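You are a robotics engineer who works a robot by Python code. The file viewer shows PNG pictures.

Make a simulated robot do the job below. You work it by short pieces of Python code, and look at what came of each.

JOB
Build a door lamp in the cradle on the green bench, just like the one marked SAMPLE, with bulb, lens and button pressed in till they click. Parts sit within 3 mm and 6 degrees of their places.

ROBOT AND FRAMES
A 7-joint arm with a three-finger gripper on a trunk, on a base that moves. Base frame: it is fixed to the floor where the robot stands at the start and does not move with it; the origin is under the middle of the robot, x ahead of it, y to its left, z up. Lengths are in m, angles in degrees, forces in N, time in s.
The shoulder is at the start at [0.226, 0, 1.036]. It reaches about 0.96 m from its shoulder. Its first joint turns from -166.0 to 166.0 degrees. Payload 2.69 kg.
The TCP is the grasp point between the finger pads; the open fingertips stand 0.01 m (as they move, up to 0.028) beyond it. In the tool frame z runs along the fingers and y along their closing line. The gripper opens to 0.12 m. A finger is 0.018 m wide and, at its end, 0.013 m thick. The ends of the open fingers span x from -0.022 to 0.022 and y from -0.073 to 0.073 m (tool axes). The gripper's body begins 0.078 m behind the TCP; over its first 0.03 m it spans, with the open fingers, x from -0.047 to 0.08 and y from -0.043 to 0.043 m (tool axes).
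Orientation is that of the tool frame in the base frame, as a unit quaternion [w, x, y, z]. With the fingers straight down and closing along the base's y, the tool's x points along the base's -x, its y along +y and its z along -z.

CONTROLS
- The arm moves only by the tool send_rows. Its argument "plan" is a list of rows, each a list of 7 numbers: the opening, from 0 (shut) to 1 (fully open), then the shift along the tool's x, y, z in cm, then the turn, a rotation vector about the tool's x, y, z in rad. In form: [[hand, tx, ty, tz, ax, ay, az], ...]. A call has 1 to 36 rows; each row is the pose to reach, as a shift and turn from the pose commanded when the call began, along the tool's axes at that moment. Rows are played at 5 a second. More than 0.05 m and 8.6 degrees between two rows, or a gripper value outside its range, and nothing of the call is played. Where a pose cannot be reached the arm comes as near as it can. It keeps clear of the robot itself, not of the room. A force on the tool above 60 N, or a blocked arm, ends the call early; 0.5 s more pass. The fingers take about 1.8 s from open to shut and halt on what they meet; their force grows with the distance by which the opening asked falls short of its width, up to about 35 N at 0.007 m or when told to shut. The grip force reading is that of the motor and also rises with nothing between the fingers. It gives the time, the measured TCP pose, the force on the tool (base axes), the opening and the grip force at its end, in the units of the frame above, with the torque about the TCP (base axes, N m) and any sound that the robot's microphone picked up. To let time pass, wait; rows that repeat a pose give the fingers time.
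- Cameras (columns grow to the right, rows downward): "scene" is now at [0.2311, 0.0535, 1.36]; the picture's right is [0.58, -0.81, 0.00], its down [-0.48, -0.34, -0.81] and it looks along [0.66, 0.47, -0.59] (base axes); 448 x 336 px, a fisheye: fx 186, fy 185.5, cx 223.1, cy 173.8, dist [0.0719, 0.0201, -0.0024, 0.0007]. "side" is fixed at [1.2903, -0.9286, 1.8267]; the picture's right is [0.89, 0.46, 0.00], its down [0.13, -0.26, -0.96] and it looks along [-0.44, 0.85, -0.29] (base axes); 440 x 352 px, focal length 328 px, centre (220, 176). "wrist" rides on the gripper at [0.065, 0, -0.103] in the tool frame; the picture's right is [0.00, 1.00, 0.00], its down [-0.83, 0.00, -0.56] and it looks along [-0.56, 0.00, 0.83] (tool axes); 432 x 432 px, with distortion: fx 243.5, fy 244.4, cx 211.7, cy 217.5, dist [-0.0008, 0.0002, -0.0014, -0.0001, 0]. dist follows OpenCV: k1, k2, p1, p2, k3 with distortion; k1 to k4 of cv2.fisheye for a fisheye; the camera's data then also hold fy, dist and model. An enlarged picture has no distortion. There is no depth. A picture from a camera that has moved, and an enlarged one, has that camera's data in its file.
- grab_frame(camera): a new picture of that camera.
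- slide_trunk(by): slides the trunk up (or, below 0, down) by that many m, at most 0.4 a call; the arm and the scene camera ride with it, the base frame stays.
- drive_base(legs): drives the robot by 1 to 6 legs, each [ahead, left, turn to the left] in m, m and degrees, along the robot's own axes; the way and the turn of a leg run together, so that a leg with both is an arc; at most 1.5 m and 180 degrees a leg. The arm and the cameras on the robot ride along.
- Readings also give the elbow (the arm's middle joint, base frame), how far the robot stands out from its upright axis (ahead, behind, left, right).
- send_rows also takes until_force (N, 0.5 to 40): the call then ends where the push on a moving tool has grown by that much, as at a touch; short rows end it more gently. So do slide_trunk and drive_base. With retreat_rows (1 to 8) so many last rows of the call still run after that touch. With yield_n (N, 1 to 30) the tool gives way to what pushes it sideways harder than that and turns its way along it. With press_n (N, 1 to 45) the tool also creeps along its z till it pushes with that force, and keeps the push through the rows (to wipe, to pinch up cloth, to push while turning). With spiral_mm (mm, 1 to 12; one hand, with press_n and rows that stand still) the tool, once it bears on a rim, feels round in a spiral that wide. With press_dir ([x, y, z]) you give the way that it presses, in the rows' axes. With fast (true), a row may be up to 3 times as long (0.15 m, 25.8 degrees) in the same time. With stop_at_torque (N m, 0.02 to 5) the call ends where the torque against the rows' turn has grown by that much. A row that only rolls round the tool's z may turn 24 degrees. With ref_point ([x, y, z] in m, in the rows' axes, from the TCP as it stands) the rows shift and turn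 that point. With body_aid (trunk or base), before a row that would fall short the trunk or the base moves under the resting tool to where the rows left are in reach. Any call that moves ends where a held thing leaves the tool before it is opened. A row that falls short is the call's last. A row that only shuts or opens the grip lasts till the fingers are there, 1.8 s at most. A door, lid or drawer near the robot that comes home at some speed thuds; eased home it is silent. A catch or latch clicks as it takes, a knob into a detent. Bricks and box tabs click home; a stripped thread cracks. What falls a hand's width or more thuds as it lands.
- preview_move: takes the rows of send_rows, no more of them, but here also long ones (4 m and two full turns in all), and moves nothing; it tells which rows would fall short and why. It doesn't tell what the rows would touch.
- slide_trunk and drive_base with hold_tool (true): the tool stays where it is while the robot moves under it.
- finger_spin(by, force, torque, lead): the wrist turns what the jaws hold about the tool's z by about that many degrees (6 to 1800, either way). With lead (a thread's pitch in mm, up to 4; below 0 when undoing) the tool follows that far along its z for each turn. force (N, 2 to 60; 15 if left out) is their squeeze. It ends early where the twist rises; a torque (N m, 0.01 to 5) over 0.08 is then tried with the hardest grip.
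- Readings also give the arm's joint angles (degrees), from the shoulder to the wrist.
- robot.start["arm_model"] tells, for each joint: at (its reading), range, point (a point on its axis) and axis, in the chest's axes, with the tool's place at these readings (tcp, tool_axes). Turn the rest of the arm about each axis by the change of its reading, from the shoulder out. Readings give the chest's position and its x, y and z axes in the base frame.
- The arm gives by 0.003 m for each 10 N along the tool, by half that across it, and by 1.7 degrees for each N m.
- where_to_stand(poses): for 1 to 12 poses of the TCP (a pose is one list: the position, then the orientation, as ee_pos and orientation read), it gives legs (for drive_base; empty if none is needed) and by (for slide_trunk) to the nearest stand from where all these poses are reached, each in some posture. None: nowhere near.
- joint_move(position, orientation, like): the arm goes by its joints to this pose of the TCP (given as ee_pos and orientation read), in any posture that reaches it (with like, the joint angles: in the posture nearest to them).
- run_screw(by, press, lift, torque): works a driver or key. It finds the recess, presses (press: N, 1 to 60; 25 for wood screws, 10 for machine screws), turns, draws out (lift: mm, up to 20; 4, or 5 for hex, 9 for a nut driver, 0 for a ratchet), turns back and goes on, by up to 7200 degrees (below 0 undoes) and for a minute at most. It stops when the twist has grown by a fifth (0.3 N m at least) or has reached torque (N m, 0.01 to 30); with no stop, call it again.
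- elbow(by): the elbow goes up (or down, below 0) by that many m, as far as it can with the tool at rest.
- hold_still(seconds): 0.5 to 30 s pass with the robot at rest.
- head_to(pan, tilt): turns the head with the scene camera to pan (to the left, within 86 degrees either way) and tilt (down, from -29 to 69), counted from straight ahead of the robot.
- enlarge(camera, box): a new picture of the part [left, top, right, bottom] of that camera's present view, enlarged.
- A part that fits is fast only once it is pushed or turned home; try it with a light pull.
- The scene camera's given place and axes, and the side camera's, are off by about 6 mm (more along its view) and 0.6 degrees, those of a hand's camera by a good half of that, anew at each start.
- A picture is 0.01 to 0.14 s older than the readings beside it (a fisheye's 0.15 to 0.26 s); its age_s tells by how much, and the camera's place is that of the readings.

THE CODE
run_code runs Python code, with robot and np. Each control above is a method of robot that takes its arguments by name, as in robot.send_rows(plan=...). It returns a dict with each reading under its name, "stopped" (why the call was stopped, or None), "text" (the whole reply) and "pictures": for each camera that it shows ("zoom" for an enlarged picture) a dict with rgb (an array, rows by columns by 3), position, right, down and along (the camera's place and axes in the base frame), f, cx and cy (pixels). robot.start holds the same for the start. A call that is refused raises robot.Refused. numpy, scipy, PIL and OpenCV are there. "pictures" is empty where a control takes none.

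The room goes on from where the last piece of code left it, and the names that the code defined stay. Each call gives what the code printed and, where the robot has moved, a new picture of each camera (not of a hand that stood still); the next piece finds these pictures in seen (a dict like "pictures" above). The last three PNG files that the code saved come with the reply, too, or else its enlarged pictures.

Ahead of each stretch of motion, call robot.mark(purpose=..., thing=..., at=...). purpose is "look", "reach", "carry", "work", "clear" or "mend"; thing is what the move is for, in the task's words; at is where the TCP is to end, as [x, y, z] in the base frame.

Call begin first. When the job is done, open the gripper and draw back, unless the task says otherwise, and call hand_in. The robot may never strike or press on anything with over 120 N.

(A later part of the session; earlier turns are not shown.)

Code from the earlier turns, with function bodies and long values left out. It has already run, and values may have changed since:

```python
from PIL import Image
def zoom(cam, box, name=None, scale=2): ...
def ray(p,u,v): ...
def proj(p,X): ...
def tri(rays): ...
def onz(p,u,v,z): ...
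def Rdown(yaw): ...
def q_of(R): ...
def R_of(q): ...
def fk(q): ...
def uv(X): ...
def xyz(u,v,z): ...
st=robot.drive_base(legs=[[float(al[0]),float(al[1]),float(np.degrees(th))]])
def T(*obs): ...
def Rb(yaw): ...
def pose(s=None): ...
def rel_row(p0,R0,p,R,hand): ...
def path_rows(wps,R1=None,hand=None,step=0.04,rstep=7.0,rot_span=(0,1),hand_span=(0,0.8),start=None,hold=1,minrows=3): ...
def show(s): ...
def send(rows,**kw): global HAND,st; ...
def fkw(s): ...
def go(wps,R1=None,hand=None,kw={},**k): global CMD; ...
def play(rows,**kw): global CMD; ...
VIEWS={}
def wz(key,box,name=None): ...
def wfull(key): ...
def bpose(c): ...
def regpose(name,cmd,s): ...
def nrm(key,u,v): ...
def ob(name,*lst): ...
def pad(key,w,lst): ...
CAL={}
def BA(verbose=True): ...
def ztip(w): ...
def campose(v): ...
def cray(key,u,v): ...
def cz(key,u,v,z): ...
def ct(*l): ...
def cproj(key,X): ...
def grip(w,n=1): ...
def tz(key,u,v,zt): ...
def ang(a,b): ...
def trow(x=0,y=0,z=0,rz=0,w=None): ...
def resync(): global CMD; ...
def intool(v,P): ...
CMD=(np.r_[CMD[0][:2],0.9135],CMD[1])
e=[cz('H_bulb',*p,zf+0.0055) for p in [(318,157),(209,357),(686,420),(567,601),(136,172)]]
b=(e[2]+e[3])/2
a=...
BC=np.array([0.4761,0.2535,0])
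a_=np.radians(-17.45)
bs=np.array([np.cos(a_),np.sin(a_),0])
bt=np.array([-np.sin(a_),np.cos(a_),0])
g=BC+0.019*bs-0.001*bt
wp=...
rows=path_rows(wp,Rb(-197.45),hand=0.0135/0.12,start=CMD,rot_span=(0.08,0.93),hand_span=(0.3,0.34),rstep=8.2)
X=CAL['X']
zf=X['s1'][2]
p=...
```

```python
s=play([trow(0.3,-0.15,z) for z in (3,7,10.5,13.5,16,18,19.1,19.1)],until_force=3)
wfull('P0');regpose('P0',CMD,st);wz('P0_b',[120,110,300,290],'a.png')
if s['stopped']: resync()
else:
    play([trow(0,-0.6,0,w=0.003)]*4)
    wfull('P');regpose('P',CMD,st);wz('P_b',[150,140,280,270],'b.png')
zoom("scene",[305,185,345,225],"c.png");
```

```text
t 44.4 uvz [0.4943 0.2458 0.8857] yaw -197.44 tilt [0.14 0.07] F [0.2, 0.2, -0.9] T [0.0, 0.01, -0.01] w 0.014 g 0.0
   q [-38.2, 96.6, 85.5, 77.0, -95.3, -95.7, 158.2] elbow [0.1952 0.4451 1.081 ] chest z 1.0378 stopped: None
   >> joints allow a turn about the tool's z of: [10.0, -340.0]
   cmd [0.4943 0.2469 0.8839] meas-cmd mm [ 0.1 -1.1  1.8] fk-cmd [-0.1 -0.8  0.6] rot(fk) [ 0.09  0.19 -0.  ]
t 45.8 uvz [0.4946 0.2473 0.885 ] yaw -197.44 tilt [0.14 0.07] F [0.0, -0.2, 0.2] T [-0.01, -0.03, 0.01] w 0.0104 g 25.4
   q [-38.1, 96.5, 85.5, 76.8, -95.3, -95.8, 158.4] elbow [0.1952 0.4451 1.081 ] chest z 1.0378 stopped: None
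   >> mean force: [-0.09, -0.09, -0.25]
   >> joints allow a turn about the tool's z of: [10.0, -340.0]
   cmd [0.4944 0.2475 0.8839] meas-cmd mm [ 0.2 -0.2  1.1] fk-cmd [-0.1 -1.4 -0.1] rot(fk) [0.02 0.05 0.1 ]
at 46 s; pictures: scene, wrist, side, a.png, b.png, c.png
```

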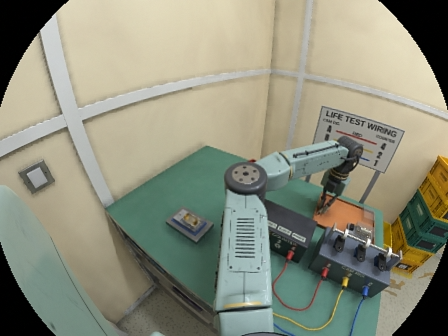

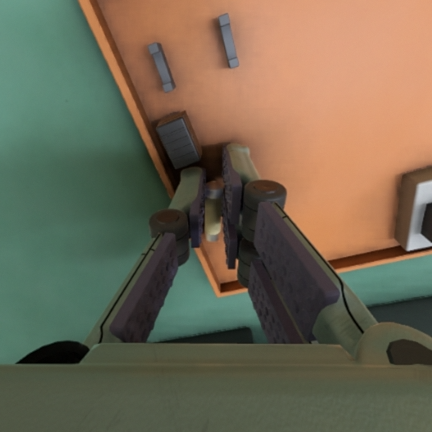

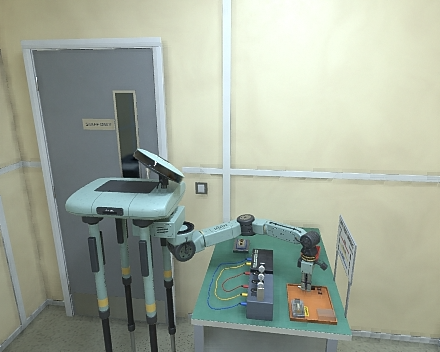

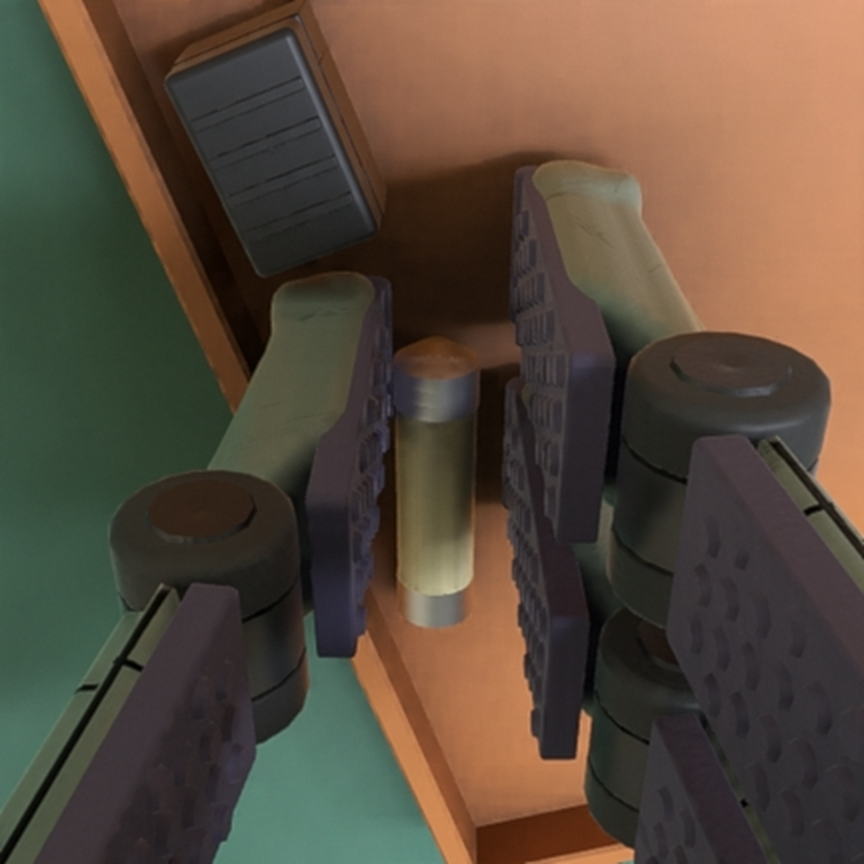

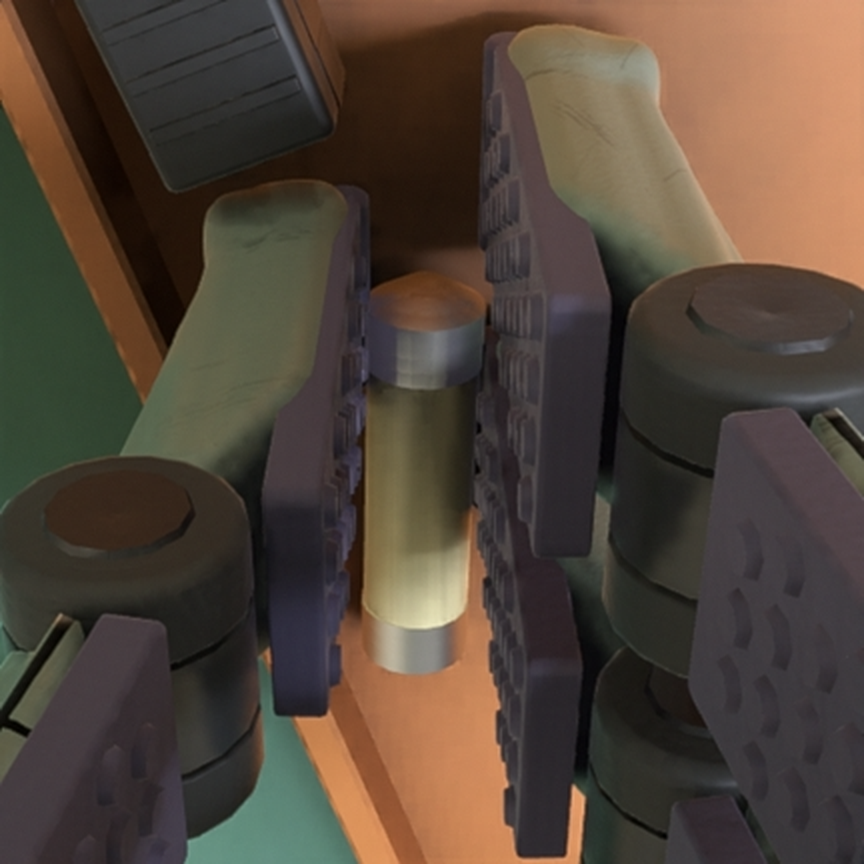

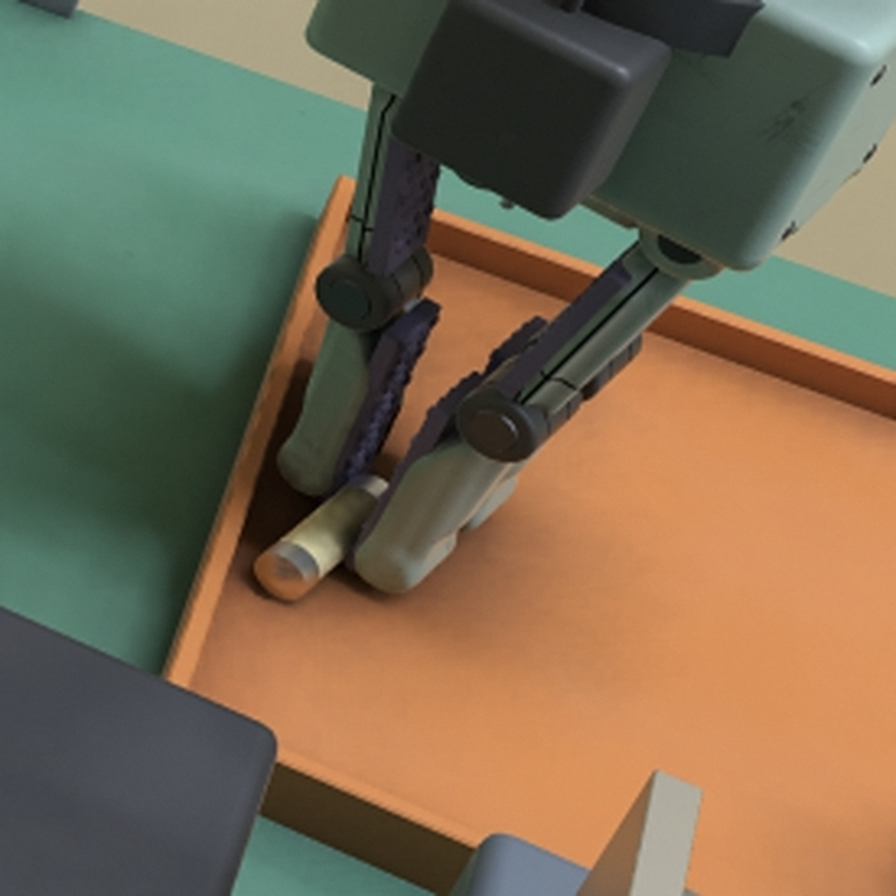

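```python
def bulb_in_tool(key,pts,zc=0.0252):
    r=[tz(key,*p,z)*1000 for p,z in zip(pts,[zc,zc,zc,zc,zc-0.0051,zc-0.0051])];print(np.array(r));return r
bulb_in_tool('P_b',[(367,370),(482,371),(363,612),(465,613),(424,390),(413,629)])
robot.mark(purpose="carry",thing="bulb",at=list(map(float,xyz(0.1583,0.627,0.9265))))
p=uv(CMD[0])
wp=[xyz(p[0]-0.0005,p[1]-0.0005,0.915),xyz(0.475,0.275,0.97),xyz(0.40,0.39,1.015),xyz(0.27,0.53,1.015),xyz(0.18,0.61,0.985),xyz(0.1583,0.627,0.938)]
rows=path_rows(wp,Rb(-89.4),start=CMD,rot_span=(0.08,0.92),step=0.035);print(len(rows),robot.preview_move(plan=rows)['text'])
play(rows)
wfull('Q');regpose('Q',CMD,st)
wz('Q_b',[150,140,280,270],'a.png');wz('Q_all',[115,55,315,255],'b.png');zoom("scene",[170,195,210,235],"c.png");
```

```text
[[ -6.7862  -4.9363  25.2   ]
 [ -6.8337   5.1423  25.2   ]
 [-33.4605  -5.6066  25.2   ]
 [-33.5274   4.2739  25.2   ]
 [ -5.8705   0.022   20.1   ]
 [-31.5244  -0.7736  20.1   ]]
24 every row is in reach
t 50.8 uvz [0.1581 0.6264 0.9399] yaw -89.66 tilt [0.03 0.16] F [0.1, -0.3, 0.2] T [-0.04, -0.02, -0.03] w 0.0104 g 25.6
   q [-109.9, 100.3, 76.8, 108.2, -104.0, -99.1, 89.0] elbow [-0.1916  0.593   1.1082] chest z 1.0367 stopped: None
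   >> joints allow a turn about the tool's z of: [80.0, -110.0]
   cmd [0.1583 0.627  0.938 ] meas-cmd mm [-0.2 -0.6  1.9] fk-cmd [-0.4 -1.1 -0.1] rot(fk) [0.03 0.07 0.13]
at 51 s; pictures: scene, wrist, side, a.png, b.png, c.png
```

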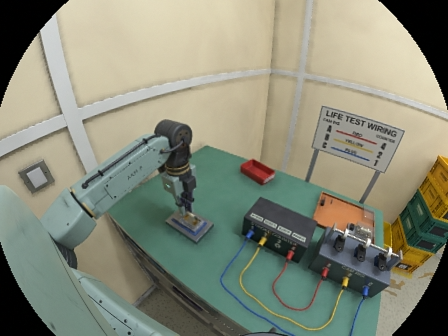

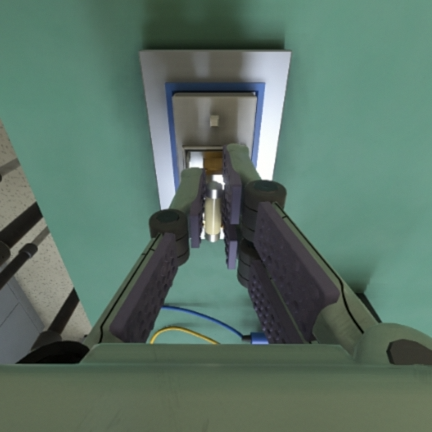

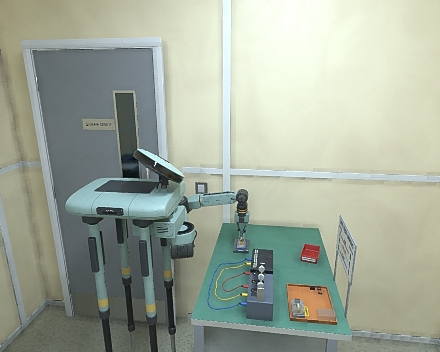

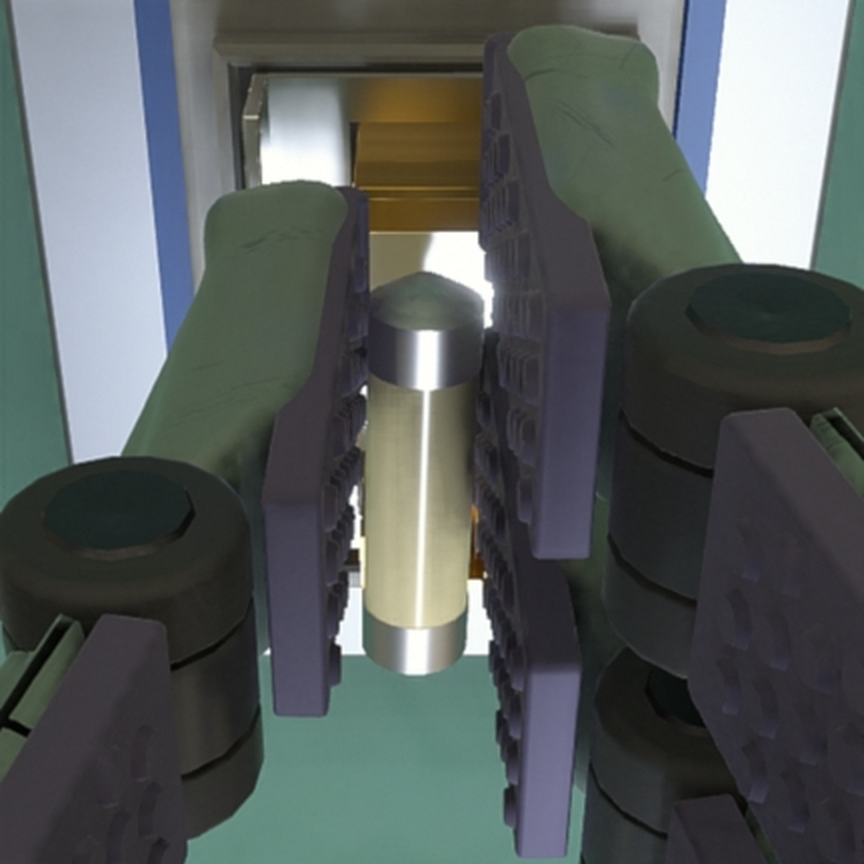

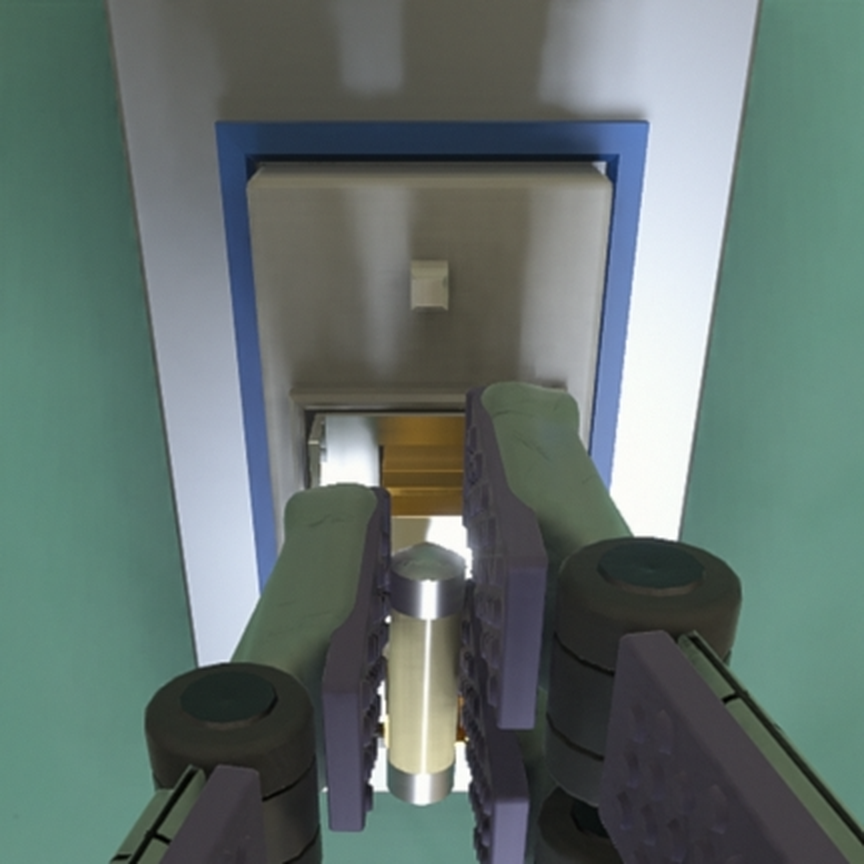

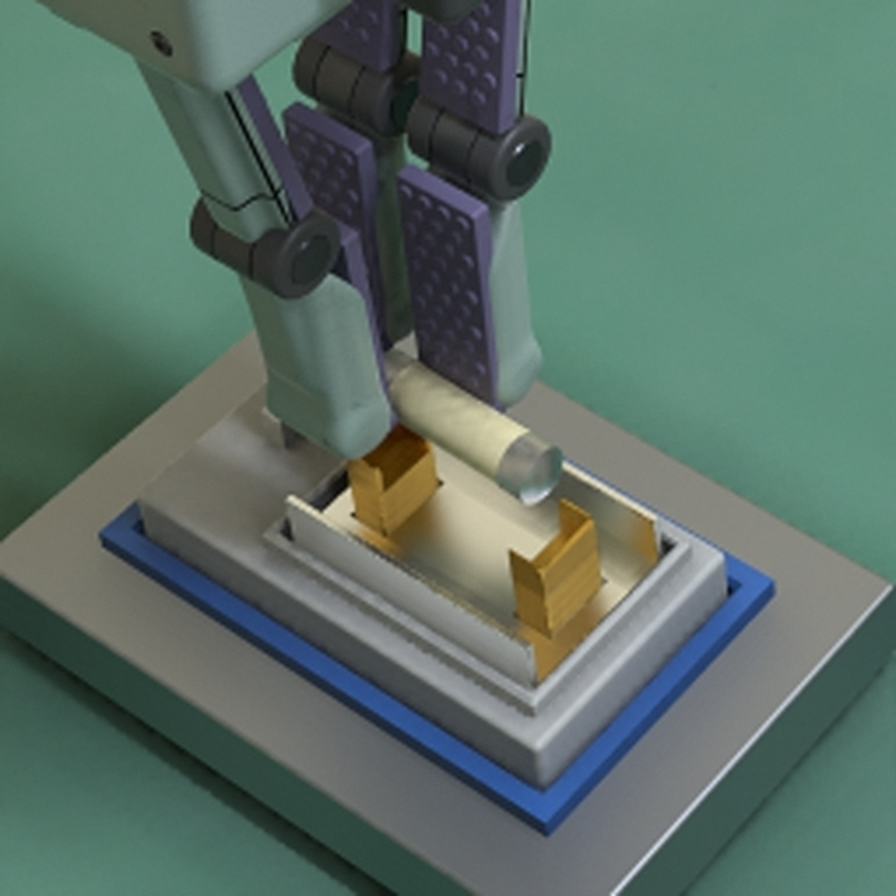

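```python
ob('cr_h',('N_all',106,47),('Q_all',216,121));ob('cr_g',('N_all',584,49),('Q_all',650,122))
ob('k2tc',('N_all',397,507));ob('k2td',('N_all',293,506))
ob('cp_b',('N_all',168,783))
BA(False);X=CAL['X']
for k in ('k2tc','k2td','kpega','kpegb','kpegc','kpegd','cr_g','cr_h','cr_a','cr_b'): print(k,X[k],intool('Q',X[k]))
print('peg seen',[intool('Q',cz('Q_all',*p,0.8888)) for p in [(416,278),(444,278),(416,304),(443,304)]])
print('clip back top',intool('Q',cz('Q_b',420,186,0.8978)),intool('Q',cz('Q_b',420,200,0.8978)),'N:',cz('N_all',340,451,0.8978),cz('N_all',340,460,0.8978),'Q:',cz('Q_b',420,186,0.8978),cz('Q_b',420,200,0.8978))
print('seat edge',intool('Q',cz('Q_b',420,232,0.8918)),cz('Q_b',420,232,0.8918),cz('N_all',340,487,0.8918))
print('far clip outer top',intool('Q',cz('Q_b',476,580,0.8978)))
r=bulb_in_tool('Q_b',[(367,370),(482,371),(363,612),(467,613),(424,390),(414,629)])
print(ang(r[5],r[4]),ang((r[2]+r[3])/2,(r[0]+r[1])/2))
```

```text
tc [ 0.062  -0.0013 -0.0993] +- [0.0003 0.0003 0.0007] drot [-0.269  -0.0427 -0.1083] +- [0.1015 0.1046 0.0912] rms 0.4150120678377273
zt {'A': 0.0198, 'B': 0.0259, 'C': 0.0266, 'H': 0.0281, 'O': 0.0279, 'Z': 0.0099} [0.0456 0.0001 0.0019]
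A [-0.16  0.29  0.04] [-0.02  0.02 -0.03]
B [ 0.12  0.01 -0.17] [ 0.02 -0.03  0.01]
C [ 0.18 -0.26 -0.11] [-0.   -0.02  0.01]
E [-0.22  0.05 -0.01] [-0.02 -0.01  0.01]
F [ 0.17  0.08 -0.03] [ 0.01 -0.   -0.  ]
G [0.18 0.09 0.04] [ 0.01 -0.   -0.01]
G2 [-0.2  -0.22  0.  ] [-0.    0.01  0.03]
H [-0.12  0.18 -0.07] [ 0.01  0.01 -0.  ]
I0 [ 0.1  -0.44  0.23] [ 0.   -0.01 -0.01]
J [ 0.11 -0.   -0.01] [-0.    0.   -0.01]
K [0.25 0.03 0.04] [-0.01  0.01  0.  ]
N [-0.26  0.04 -0.07] [ 0.   -0.   -0.01]
O [-0.08  0.18  0.16] [ 0.01 -0.02  0.02]
Q [-0.04 -0.09  0.04] [ 0. -0. -0.]
Z [-0.03 -0.   -0.07] [-0.    0.05  0.  ]
k2tc [0.1654 0.6232 0.8982] [-3.3791  7.2331 40.1702]
k2td [0.1516 0.6231 0.8983] [-3.3988 -6.4874 40.0799]
kpega [0.1604 0.6566 0.8884] [30.0049  2.564  49.9801]
kpegb [0.1562 0.6565 0.8885] [29.964  -1.603  49.9264]
kpegc [0.1604 0.6531 0.8891] [26.5069  2.5108 49.3662]
kpegd [0.1563 0.653  0.8891] [26.468  -1.5748 49.315 ]
cr_g [0.1887 0.6737 0.8707] [46.914  31.0449 67.7317]
cr_h [0.1279 0.673  0.8705] [ 46.7016 -29.7954  67.9877]
cr_a [0.1901 0.5667 0.8698] [-60.0761  31.5233  68.5241]
cr_b [0.1289 0.5661 0.8698] [-60.2097 -29.7016  68.5336]
peg seen [array([29.9657, -1.6041, 49.627 ]), array([29.9831,  2.1616, 49.6264]), array([26.6029, -1.5926, 49.6227]), array([26.62  ,  2.0868, 49.6222])]
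clip back top [ 3.9571 -0.3281 40.5941] [ 2.5871 -0.3174 40.5923] N: [0.1583 0.6304 0.8978] [0.1582 0.6292 0.8978] Q: [0.1577 0.6305 0.8978] [0.1578 0.6291 0.8978]
seat edge [-3.2816 -0.2497 46.585 ] [0.1579 0.6232 0.8918] [0.1572 0.6233 0.8918]
far clip outer top [-40.8333   6.0271  40.5368]
[[ -6.7852  -4.9456  25.2   ]
 [ -6.8335   5.1332  25.2   ]
 [-33.4579  -5.6144  25.2   ]
 [-33.5251   4.4598  25.2   ]
 [ -5.8705   0.0114  20.1   ]
 [-31.5225  -0.6893  20.1   ]]
1.5647701137919756 1.440803924007245
at 51 s; pictures: none, as the robot has not moved
```

```python
s=play([trow(0,0.2,z,rz=r) for z,r in ((2,-0.8),(5,-1.6),(7.5,-1.6),(9.5,-1.6),(11,-1.6),(12,-1.6),(12,-1.6))],until_force=2.5)
if s['stopped']: resync()
wfull('R');regpose('R',CMD,st)
wz('R_b',[150,140,280,270],'a.png');zoom("scene",[175,200,207,232],"c.png");zoom("side",[226,226,258,252],"b.png");
```

```text
t 52.8 uvz [0.1575 0.6258 0.9291] yaw -87.76 tilt [0.12 0.23] F [-0.6, -0.3, 0.7] T [-0.03, -0.02, -0.03] w 0.0104 g 25.9
   q [-110.0, 99.5, 77.7, 108.8, -102.9, -98.4, 87.2] elbow [-0.196   0.5926  1.1033] chest z 1.0367 stopped: stopped in row 7: the force on the tool changed by as much as was asked; the commanded pose now lies on the row's line, as far along as the tool got
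   >> joints allow a turn about the tool's z of: [80.0, -120.0]
   >> stopped in row 7: the force on the tool changed by as much as was asked; the commanded pose now lies on the row's line, as far along as the tool got
   cmd [0.1585 0.627  0.926 ] meas-cmd mm [-1.  -1.2  3.1] fk-cmd [-0.5 -0.7  1.6] rot(fk) [0.02 0.19 0.08]
resync [0.1585 0.627  0.9283]
at 53 s; pictures: scene, wrist, side, a.png, c.png, b.png
```

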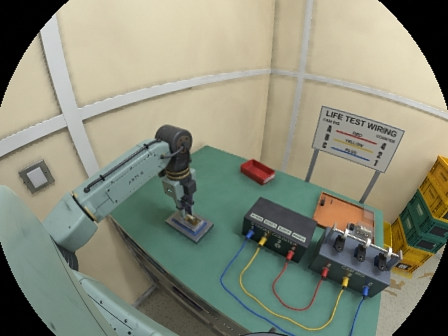

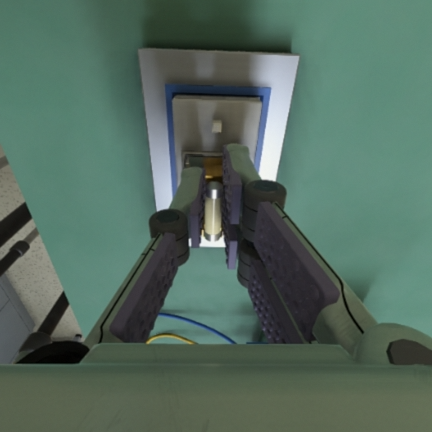

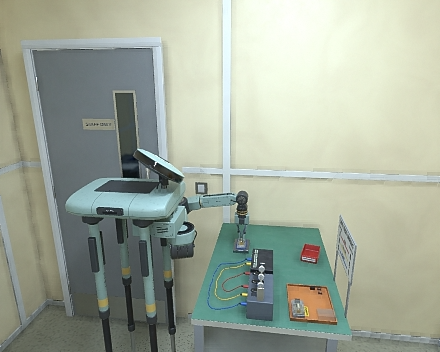

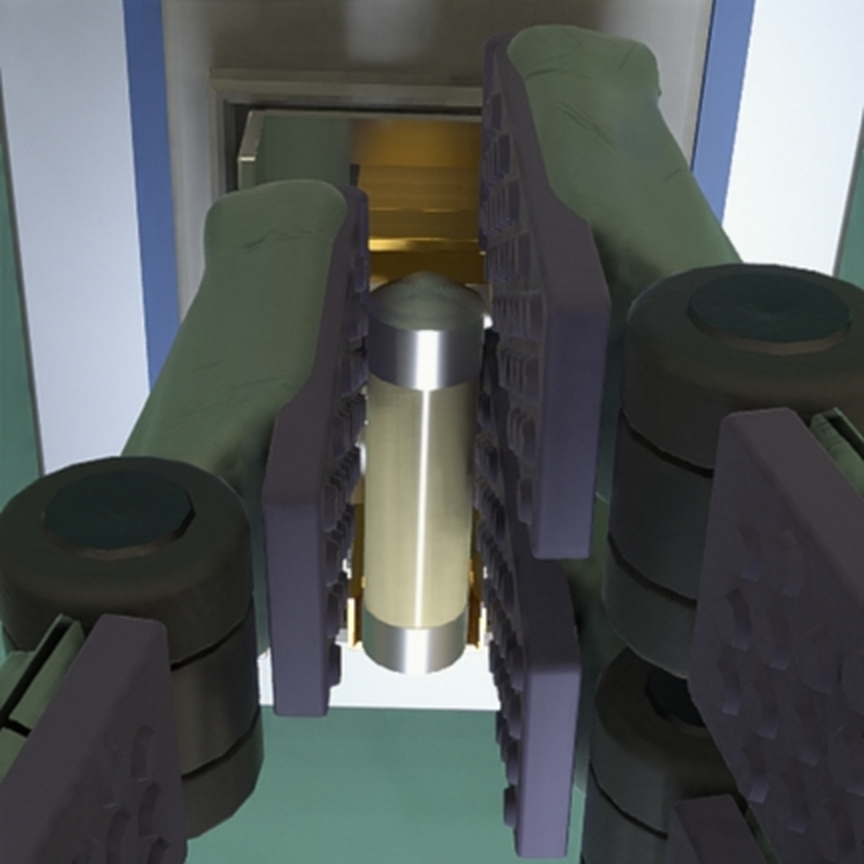

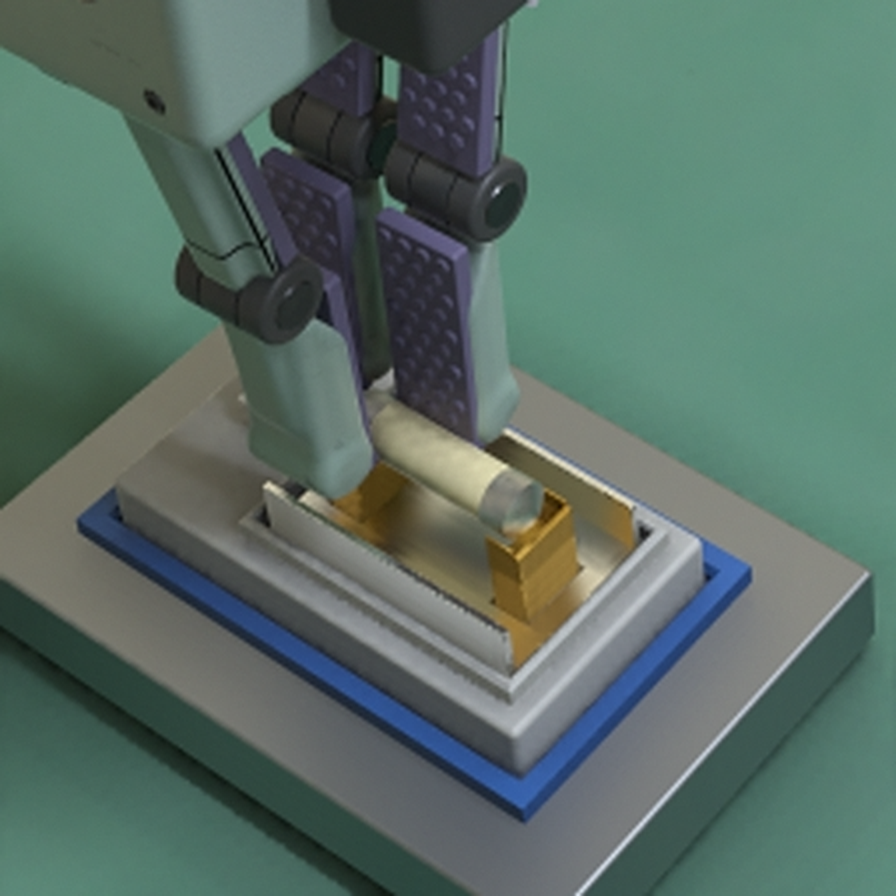

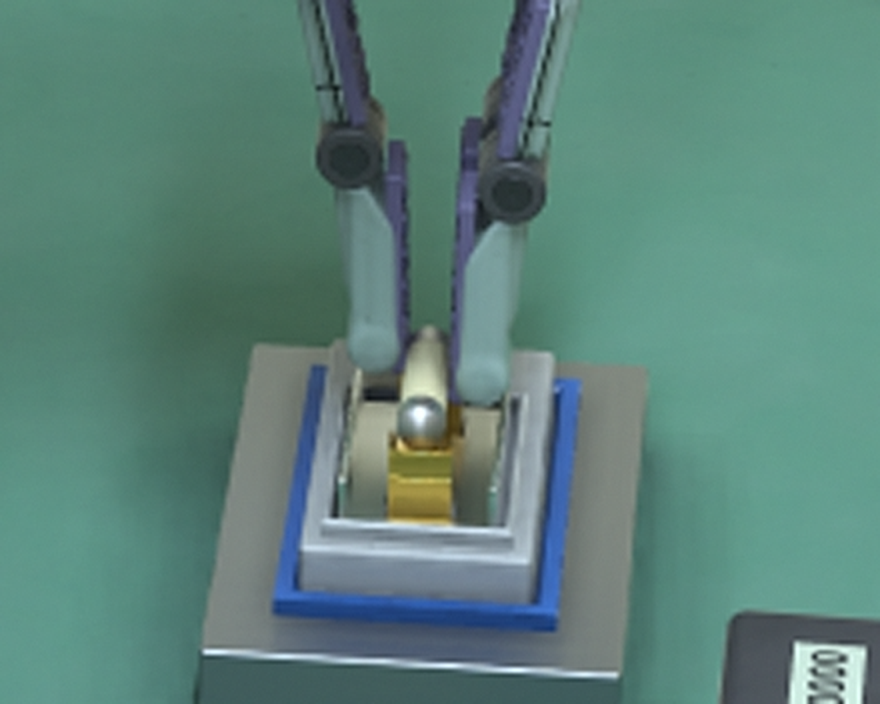

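```python
wz('R_all',[115,55,315,255],'b.png')
for z in (0.028,0.029,0.030):
    print(z,[ (tz('R_b',*p,zz)*1000).round(1) for p,zz in [((347,598),z),((487,600),z),((347,645),z),((420,238),z+0.0005),((420,253),z+0.0005)]])
```

```text
0.028 [array([-33.9,  -7.3,  28. ]), array([-34.1,   6.5,  28. ]), array([-39.8,  -7.4,  28. ]), array([ 4.3, -0.4, 28.5]), array([ 2.9, -0.4, 28.5])]
0.029 [array([-34.6,  -7.3,  29. ]), array([-34.8,   6.6,  29. ]), array([-40.6,  -7.4,  29. ]), array([ 3.8, -0.4, 29.5]), array([ 2.4, -0.4, 29.5])]
0.03 [array([-35.4,  -7.4,  30. ]), array([-35.6,   6.6,  30. ]), array([-41.4,  -7.5,  30. ]), array([ 3.4, -0.4, 30.5]), array([ 1.9, -0.3, 30.5])]
at 53 s; pictures: b.png
```

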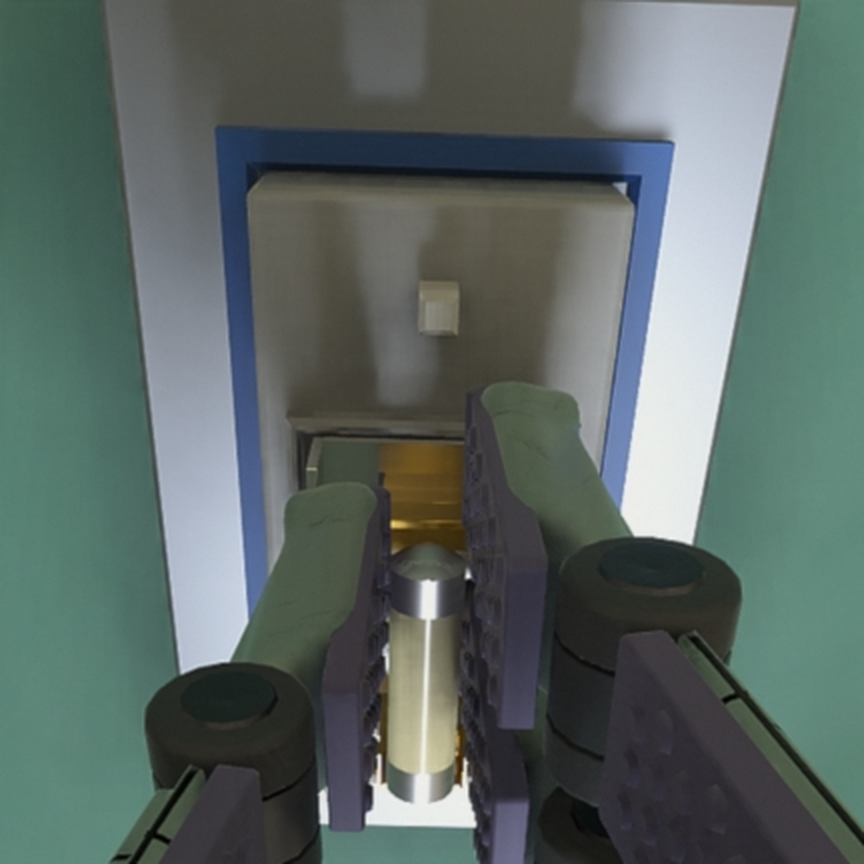

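```python
CMD=(np.r_[CMD[0][:2],0.927],CMD[1])
grip(0.0155)
wfull('S');regpose('S',CMD,st)
wz('S_b',[150,140,280,270],'a.png');sc_S=zoom("scene",[175,200,207,232],"c.png");sd_S=zoom("side",[226,226,258,252],"b.png");
```

```text
t 53.4 uvz [0.1574 0.6257 0.9291] yaw -87.76 tilt [0.12 0.23] F [-0.3, 0.2, 0.6] T [0.05, 0.02, 0.01] w 0.0151 g 0.1
   q [-110.0, 99.5, 77.7, 108.8, -102.9, -98.4, 87.2] elbow [-0.196   0.5926  1.1033] chest z 1.0367 stopped: None
   >> mean force: [-0.18, 0.0, 0.06]
   >> joints allow a turn about the tool's z of: [80.0, -120.0]
   cmd [0.1585 0.627  0.927 ] meas-cmd mm [-1.1 -1.3  2.1] fk-cmd [-0.5 -0.7  0.6] rot(fk) [0.02 0.19 0.08]
at 54 s; pictures: scene, wrist, side, a.png, c.png, b.png
```

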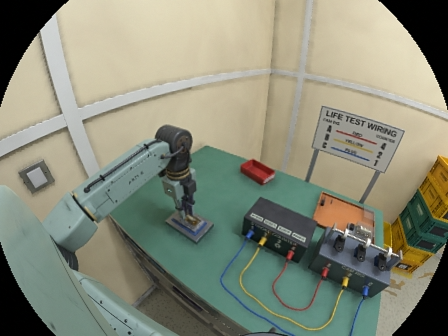

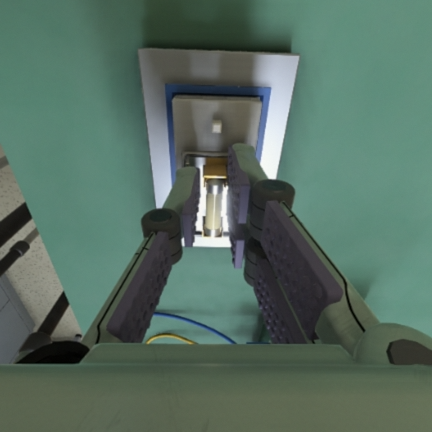

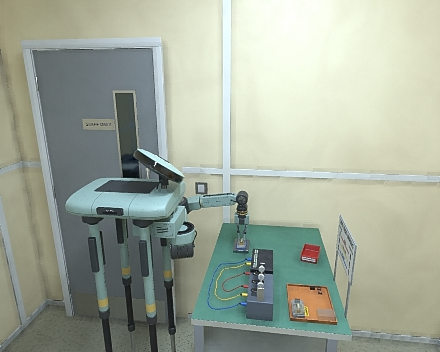

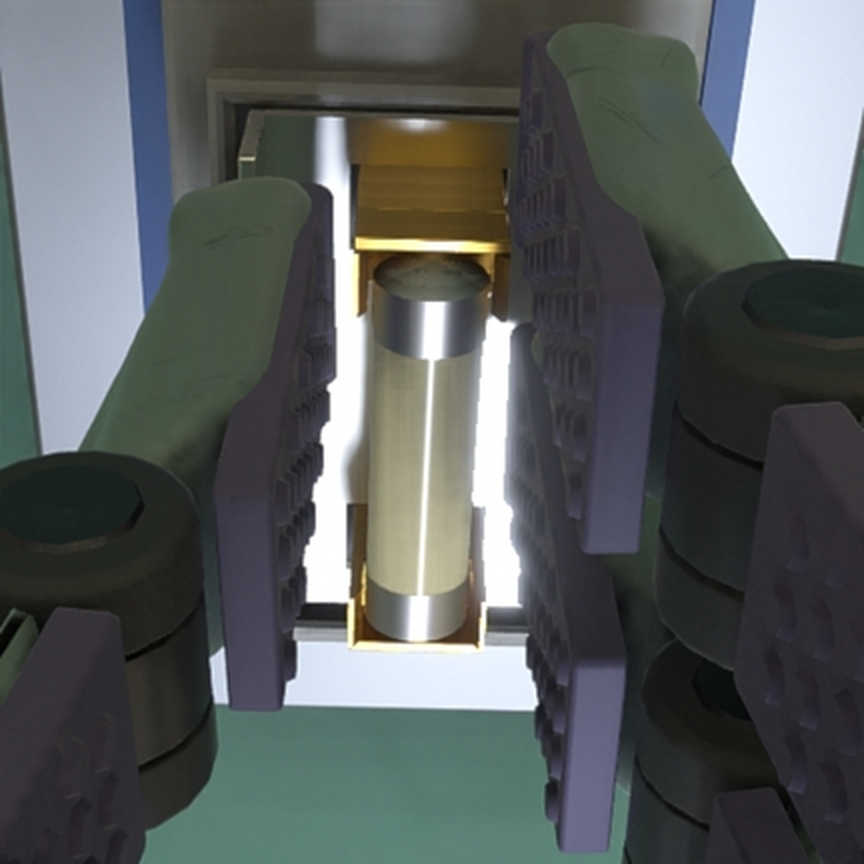

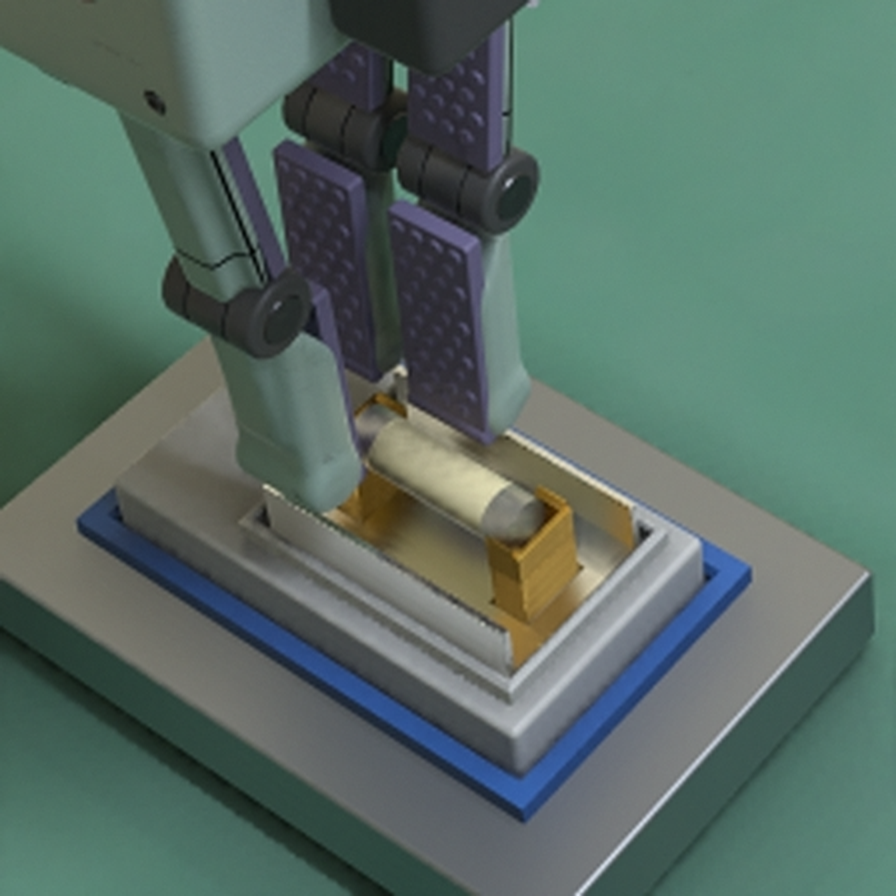

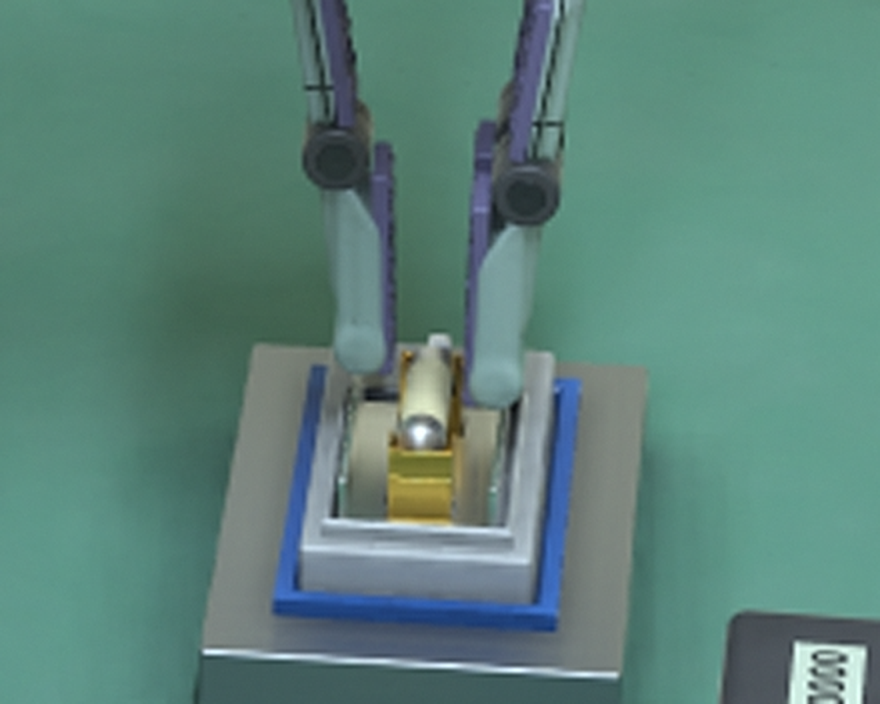

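```python
robot.mark(purpose="work",thing="bulb",at=list(map(float,xyz(0.1585,0.608,0.928))))
play([trow(0,0,-3.5),trow(-3,0,-7),trow(-10,0,-8,w=0.006),trow(-16,0,-7.5,w=0),trow(-18.7,0,-6.5,w=0),trow(-18.7,0,-5.5,w=0)])
s=play([trow(0,0,z) for z in (1.5,3,4,5,6,7,8,9,10,11,12,12)],until_force=18)
if s['stopped']: resync()
zoom("scene",[175,200,207,232],"c.png");zoom("side",[226,226,258,252],"b.png");
```

```text
t 55.6 uvz [0.1596 0.608  0.9349] yaw -87.76 tilt [0.12 0.23] F [-0.7, 0.3, -0.3] T [-0.01, 0.0, 0.02] w 0.0 g 26.6
   q [-109.9, 99.7, 76.4, 111.4, -104.0, -98.9, 84.2] elbow [-0.1953  0.5941  1.1074] chest z 1.0367 stopped: None
   >> joints allow a turn about the tool's z of: [90.0, -110.0]
   cmd [0.1592 0.6083 0.9325] meas-cmd mm [ 0.4 -0.3  2.4] fk-cmd [-0.2 -1.   0.8] rot(fk) [0.01 0.15 0.06]
t 58.7 uvz [0.1592 0.6077 0.9308] yaw -87.85 tilt [0.12 0.23] F [-0.6, -0.6, 4.1] T [-0.04, -0.01, -0.01] w 0.0 g 29.4
   q [-110.0, 99.9, 77.0, 111.4, -103.8, -98.2, 84.3] elbow [-0.1954  0.5954  1.104 ] chest z 1.0358 stopped: stopped in row 12: the force on the tool changed by as much as was asked; the commanded pose now lies on the row's line, as far along as the tool got
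   >> joints allow a turn about the tool's z of: [90.0, -110.0]
   >> heard: snap
   >> stopped in row 12: the force on the tool changed by as much as was asked; the commanded pose now lies on the row's line, as far along as the tool got
   cmd [0.1592 0.6083 0.9205] meas-cmd mm [-0.1 -0.6 10.3] fk-cmd [0.4 0.6 9.8] rot(fk) [-0.08  0.29 -0.07]
resync [0.1592 0.6083 0.9306]
at 59 s; pictures: scene, wrist, side, c.png, b.png
```

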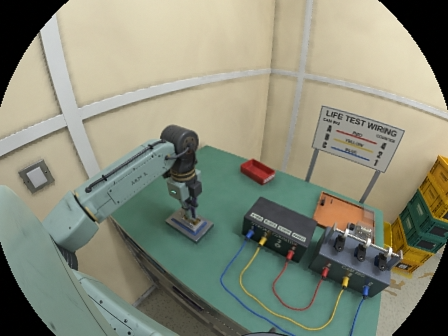

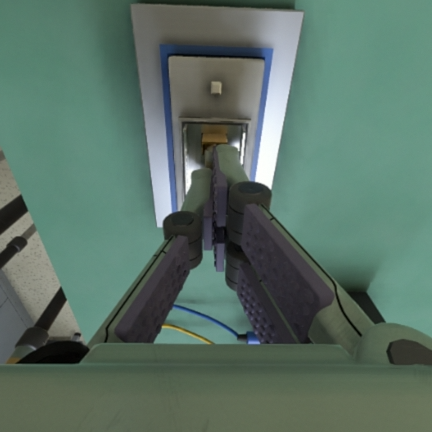

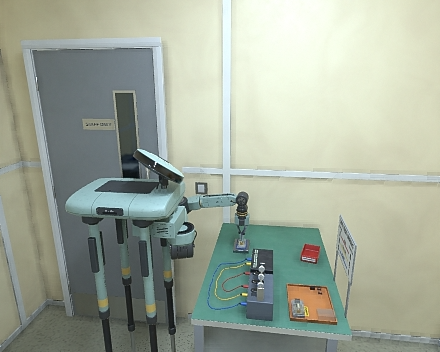

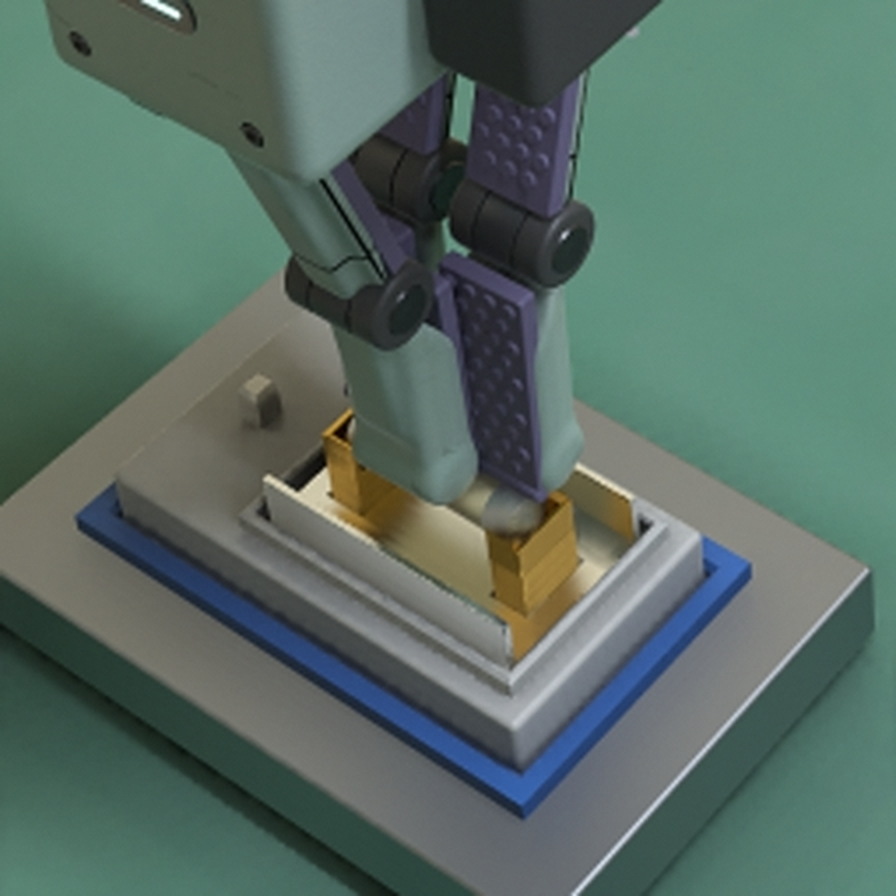

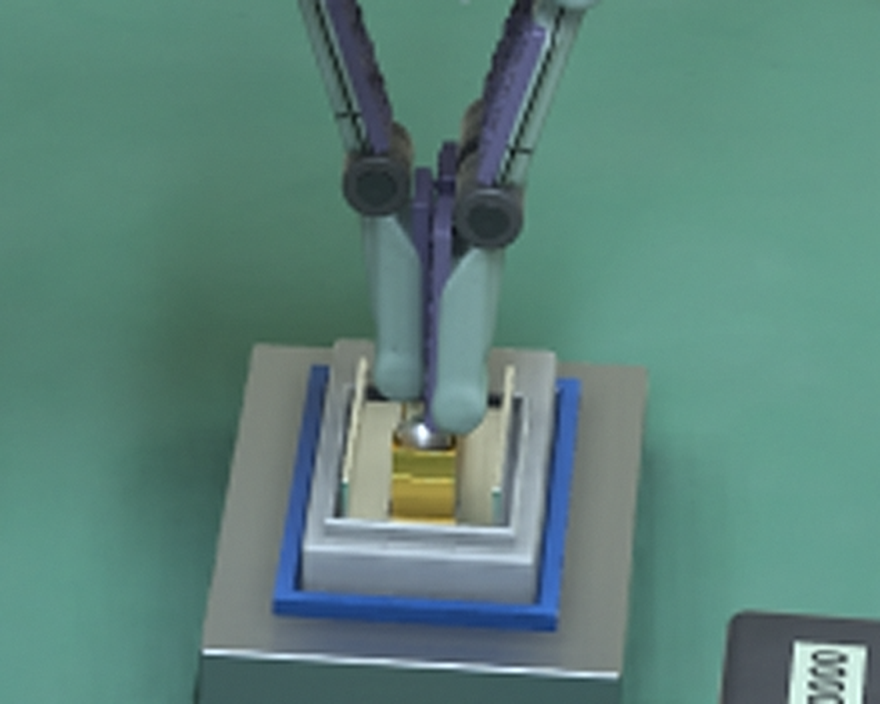

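```python
CMD=(np.r_[CMD[0][:2],0.929],CMD[1])
print(X['lensB1'],X['lensT1'],X['lensT2'],cz('A_lens',158,153,0.878),cz('A_lens',106,722,0.878))
LC=np.array([0.5543,0.0655])
robot.mark(purpose="reach",thing="lens",at=list(map(float,xyz(*LC,0.894))))
p=uv(CMD[0])
wp=[xyz(p[0]+0.002,p[1]-0.002,0.96),xyz(0.20,0.575,1.0),xyz(0.29,0.50,1.02),xyz(0.42,0.34,1.015),xyz(0.525,0.135,0.975),xyz(*LC,0.932)]
rows=path_rows(wp,Rb(3.3),hand=0.062/0.12,start=CMD,rot_span=(0.05,0.93),hand_span=(0.15,0.7));print(len(rows),robot.preview_move(plan=rows)['text'])
play(rows)
wfull('T');regpose('T',CMD,st)
wz('T_l',[130,60,300,230],'a.png');zoom("side",[200,205,350,325],"b.png");sc_T=zoom("scene",[175,200,207,232],"c.png");
```

```text
[0.519  0.0867 0.8542] [0.5198 0.0859 0.8772] [0.5867 0.0901 0.8785] [0.5219 0.0402 0.878 ] [0.5896 0.0441 0.878 ]
25 every row is in reach
t 64.4 uvz [0.5544 0.0654 0.9325] yaw 3.33 tilt [0.16 0.32] F [0.1, -0.1, 0.5] T [0.01, 0.01, 0.01] w 0.0621 g 0.1
   q [-4.5, 104.5, 98.3, 40.5, -105.4, -95.9, -39.0] elbow [0.2403 0.2435 1.1228] chest z 1.0362 stopped: None
   >> joints allow a turn about the tool's z of: [210.0, -130.0]
   cmd [0.5543 0.0655 0.932 ] meas-cmd mm [ 0.1 -0.1  0.5] fk-cmd [-0.8 -0.1 -1. ] rot(fk) [-0.33 -0.03 -0.08]
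at 64 s; pictures: scene, wrist, side, a.png, b.png, c.png
```

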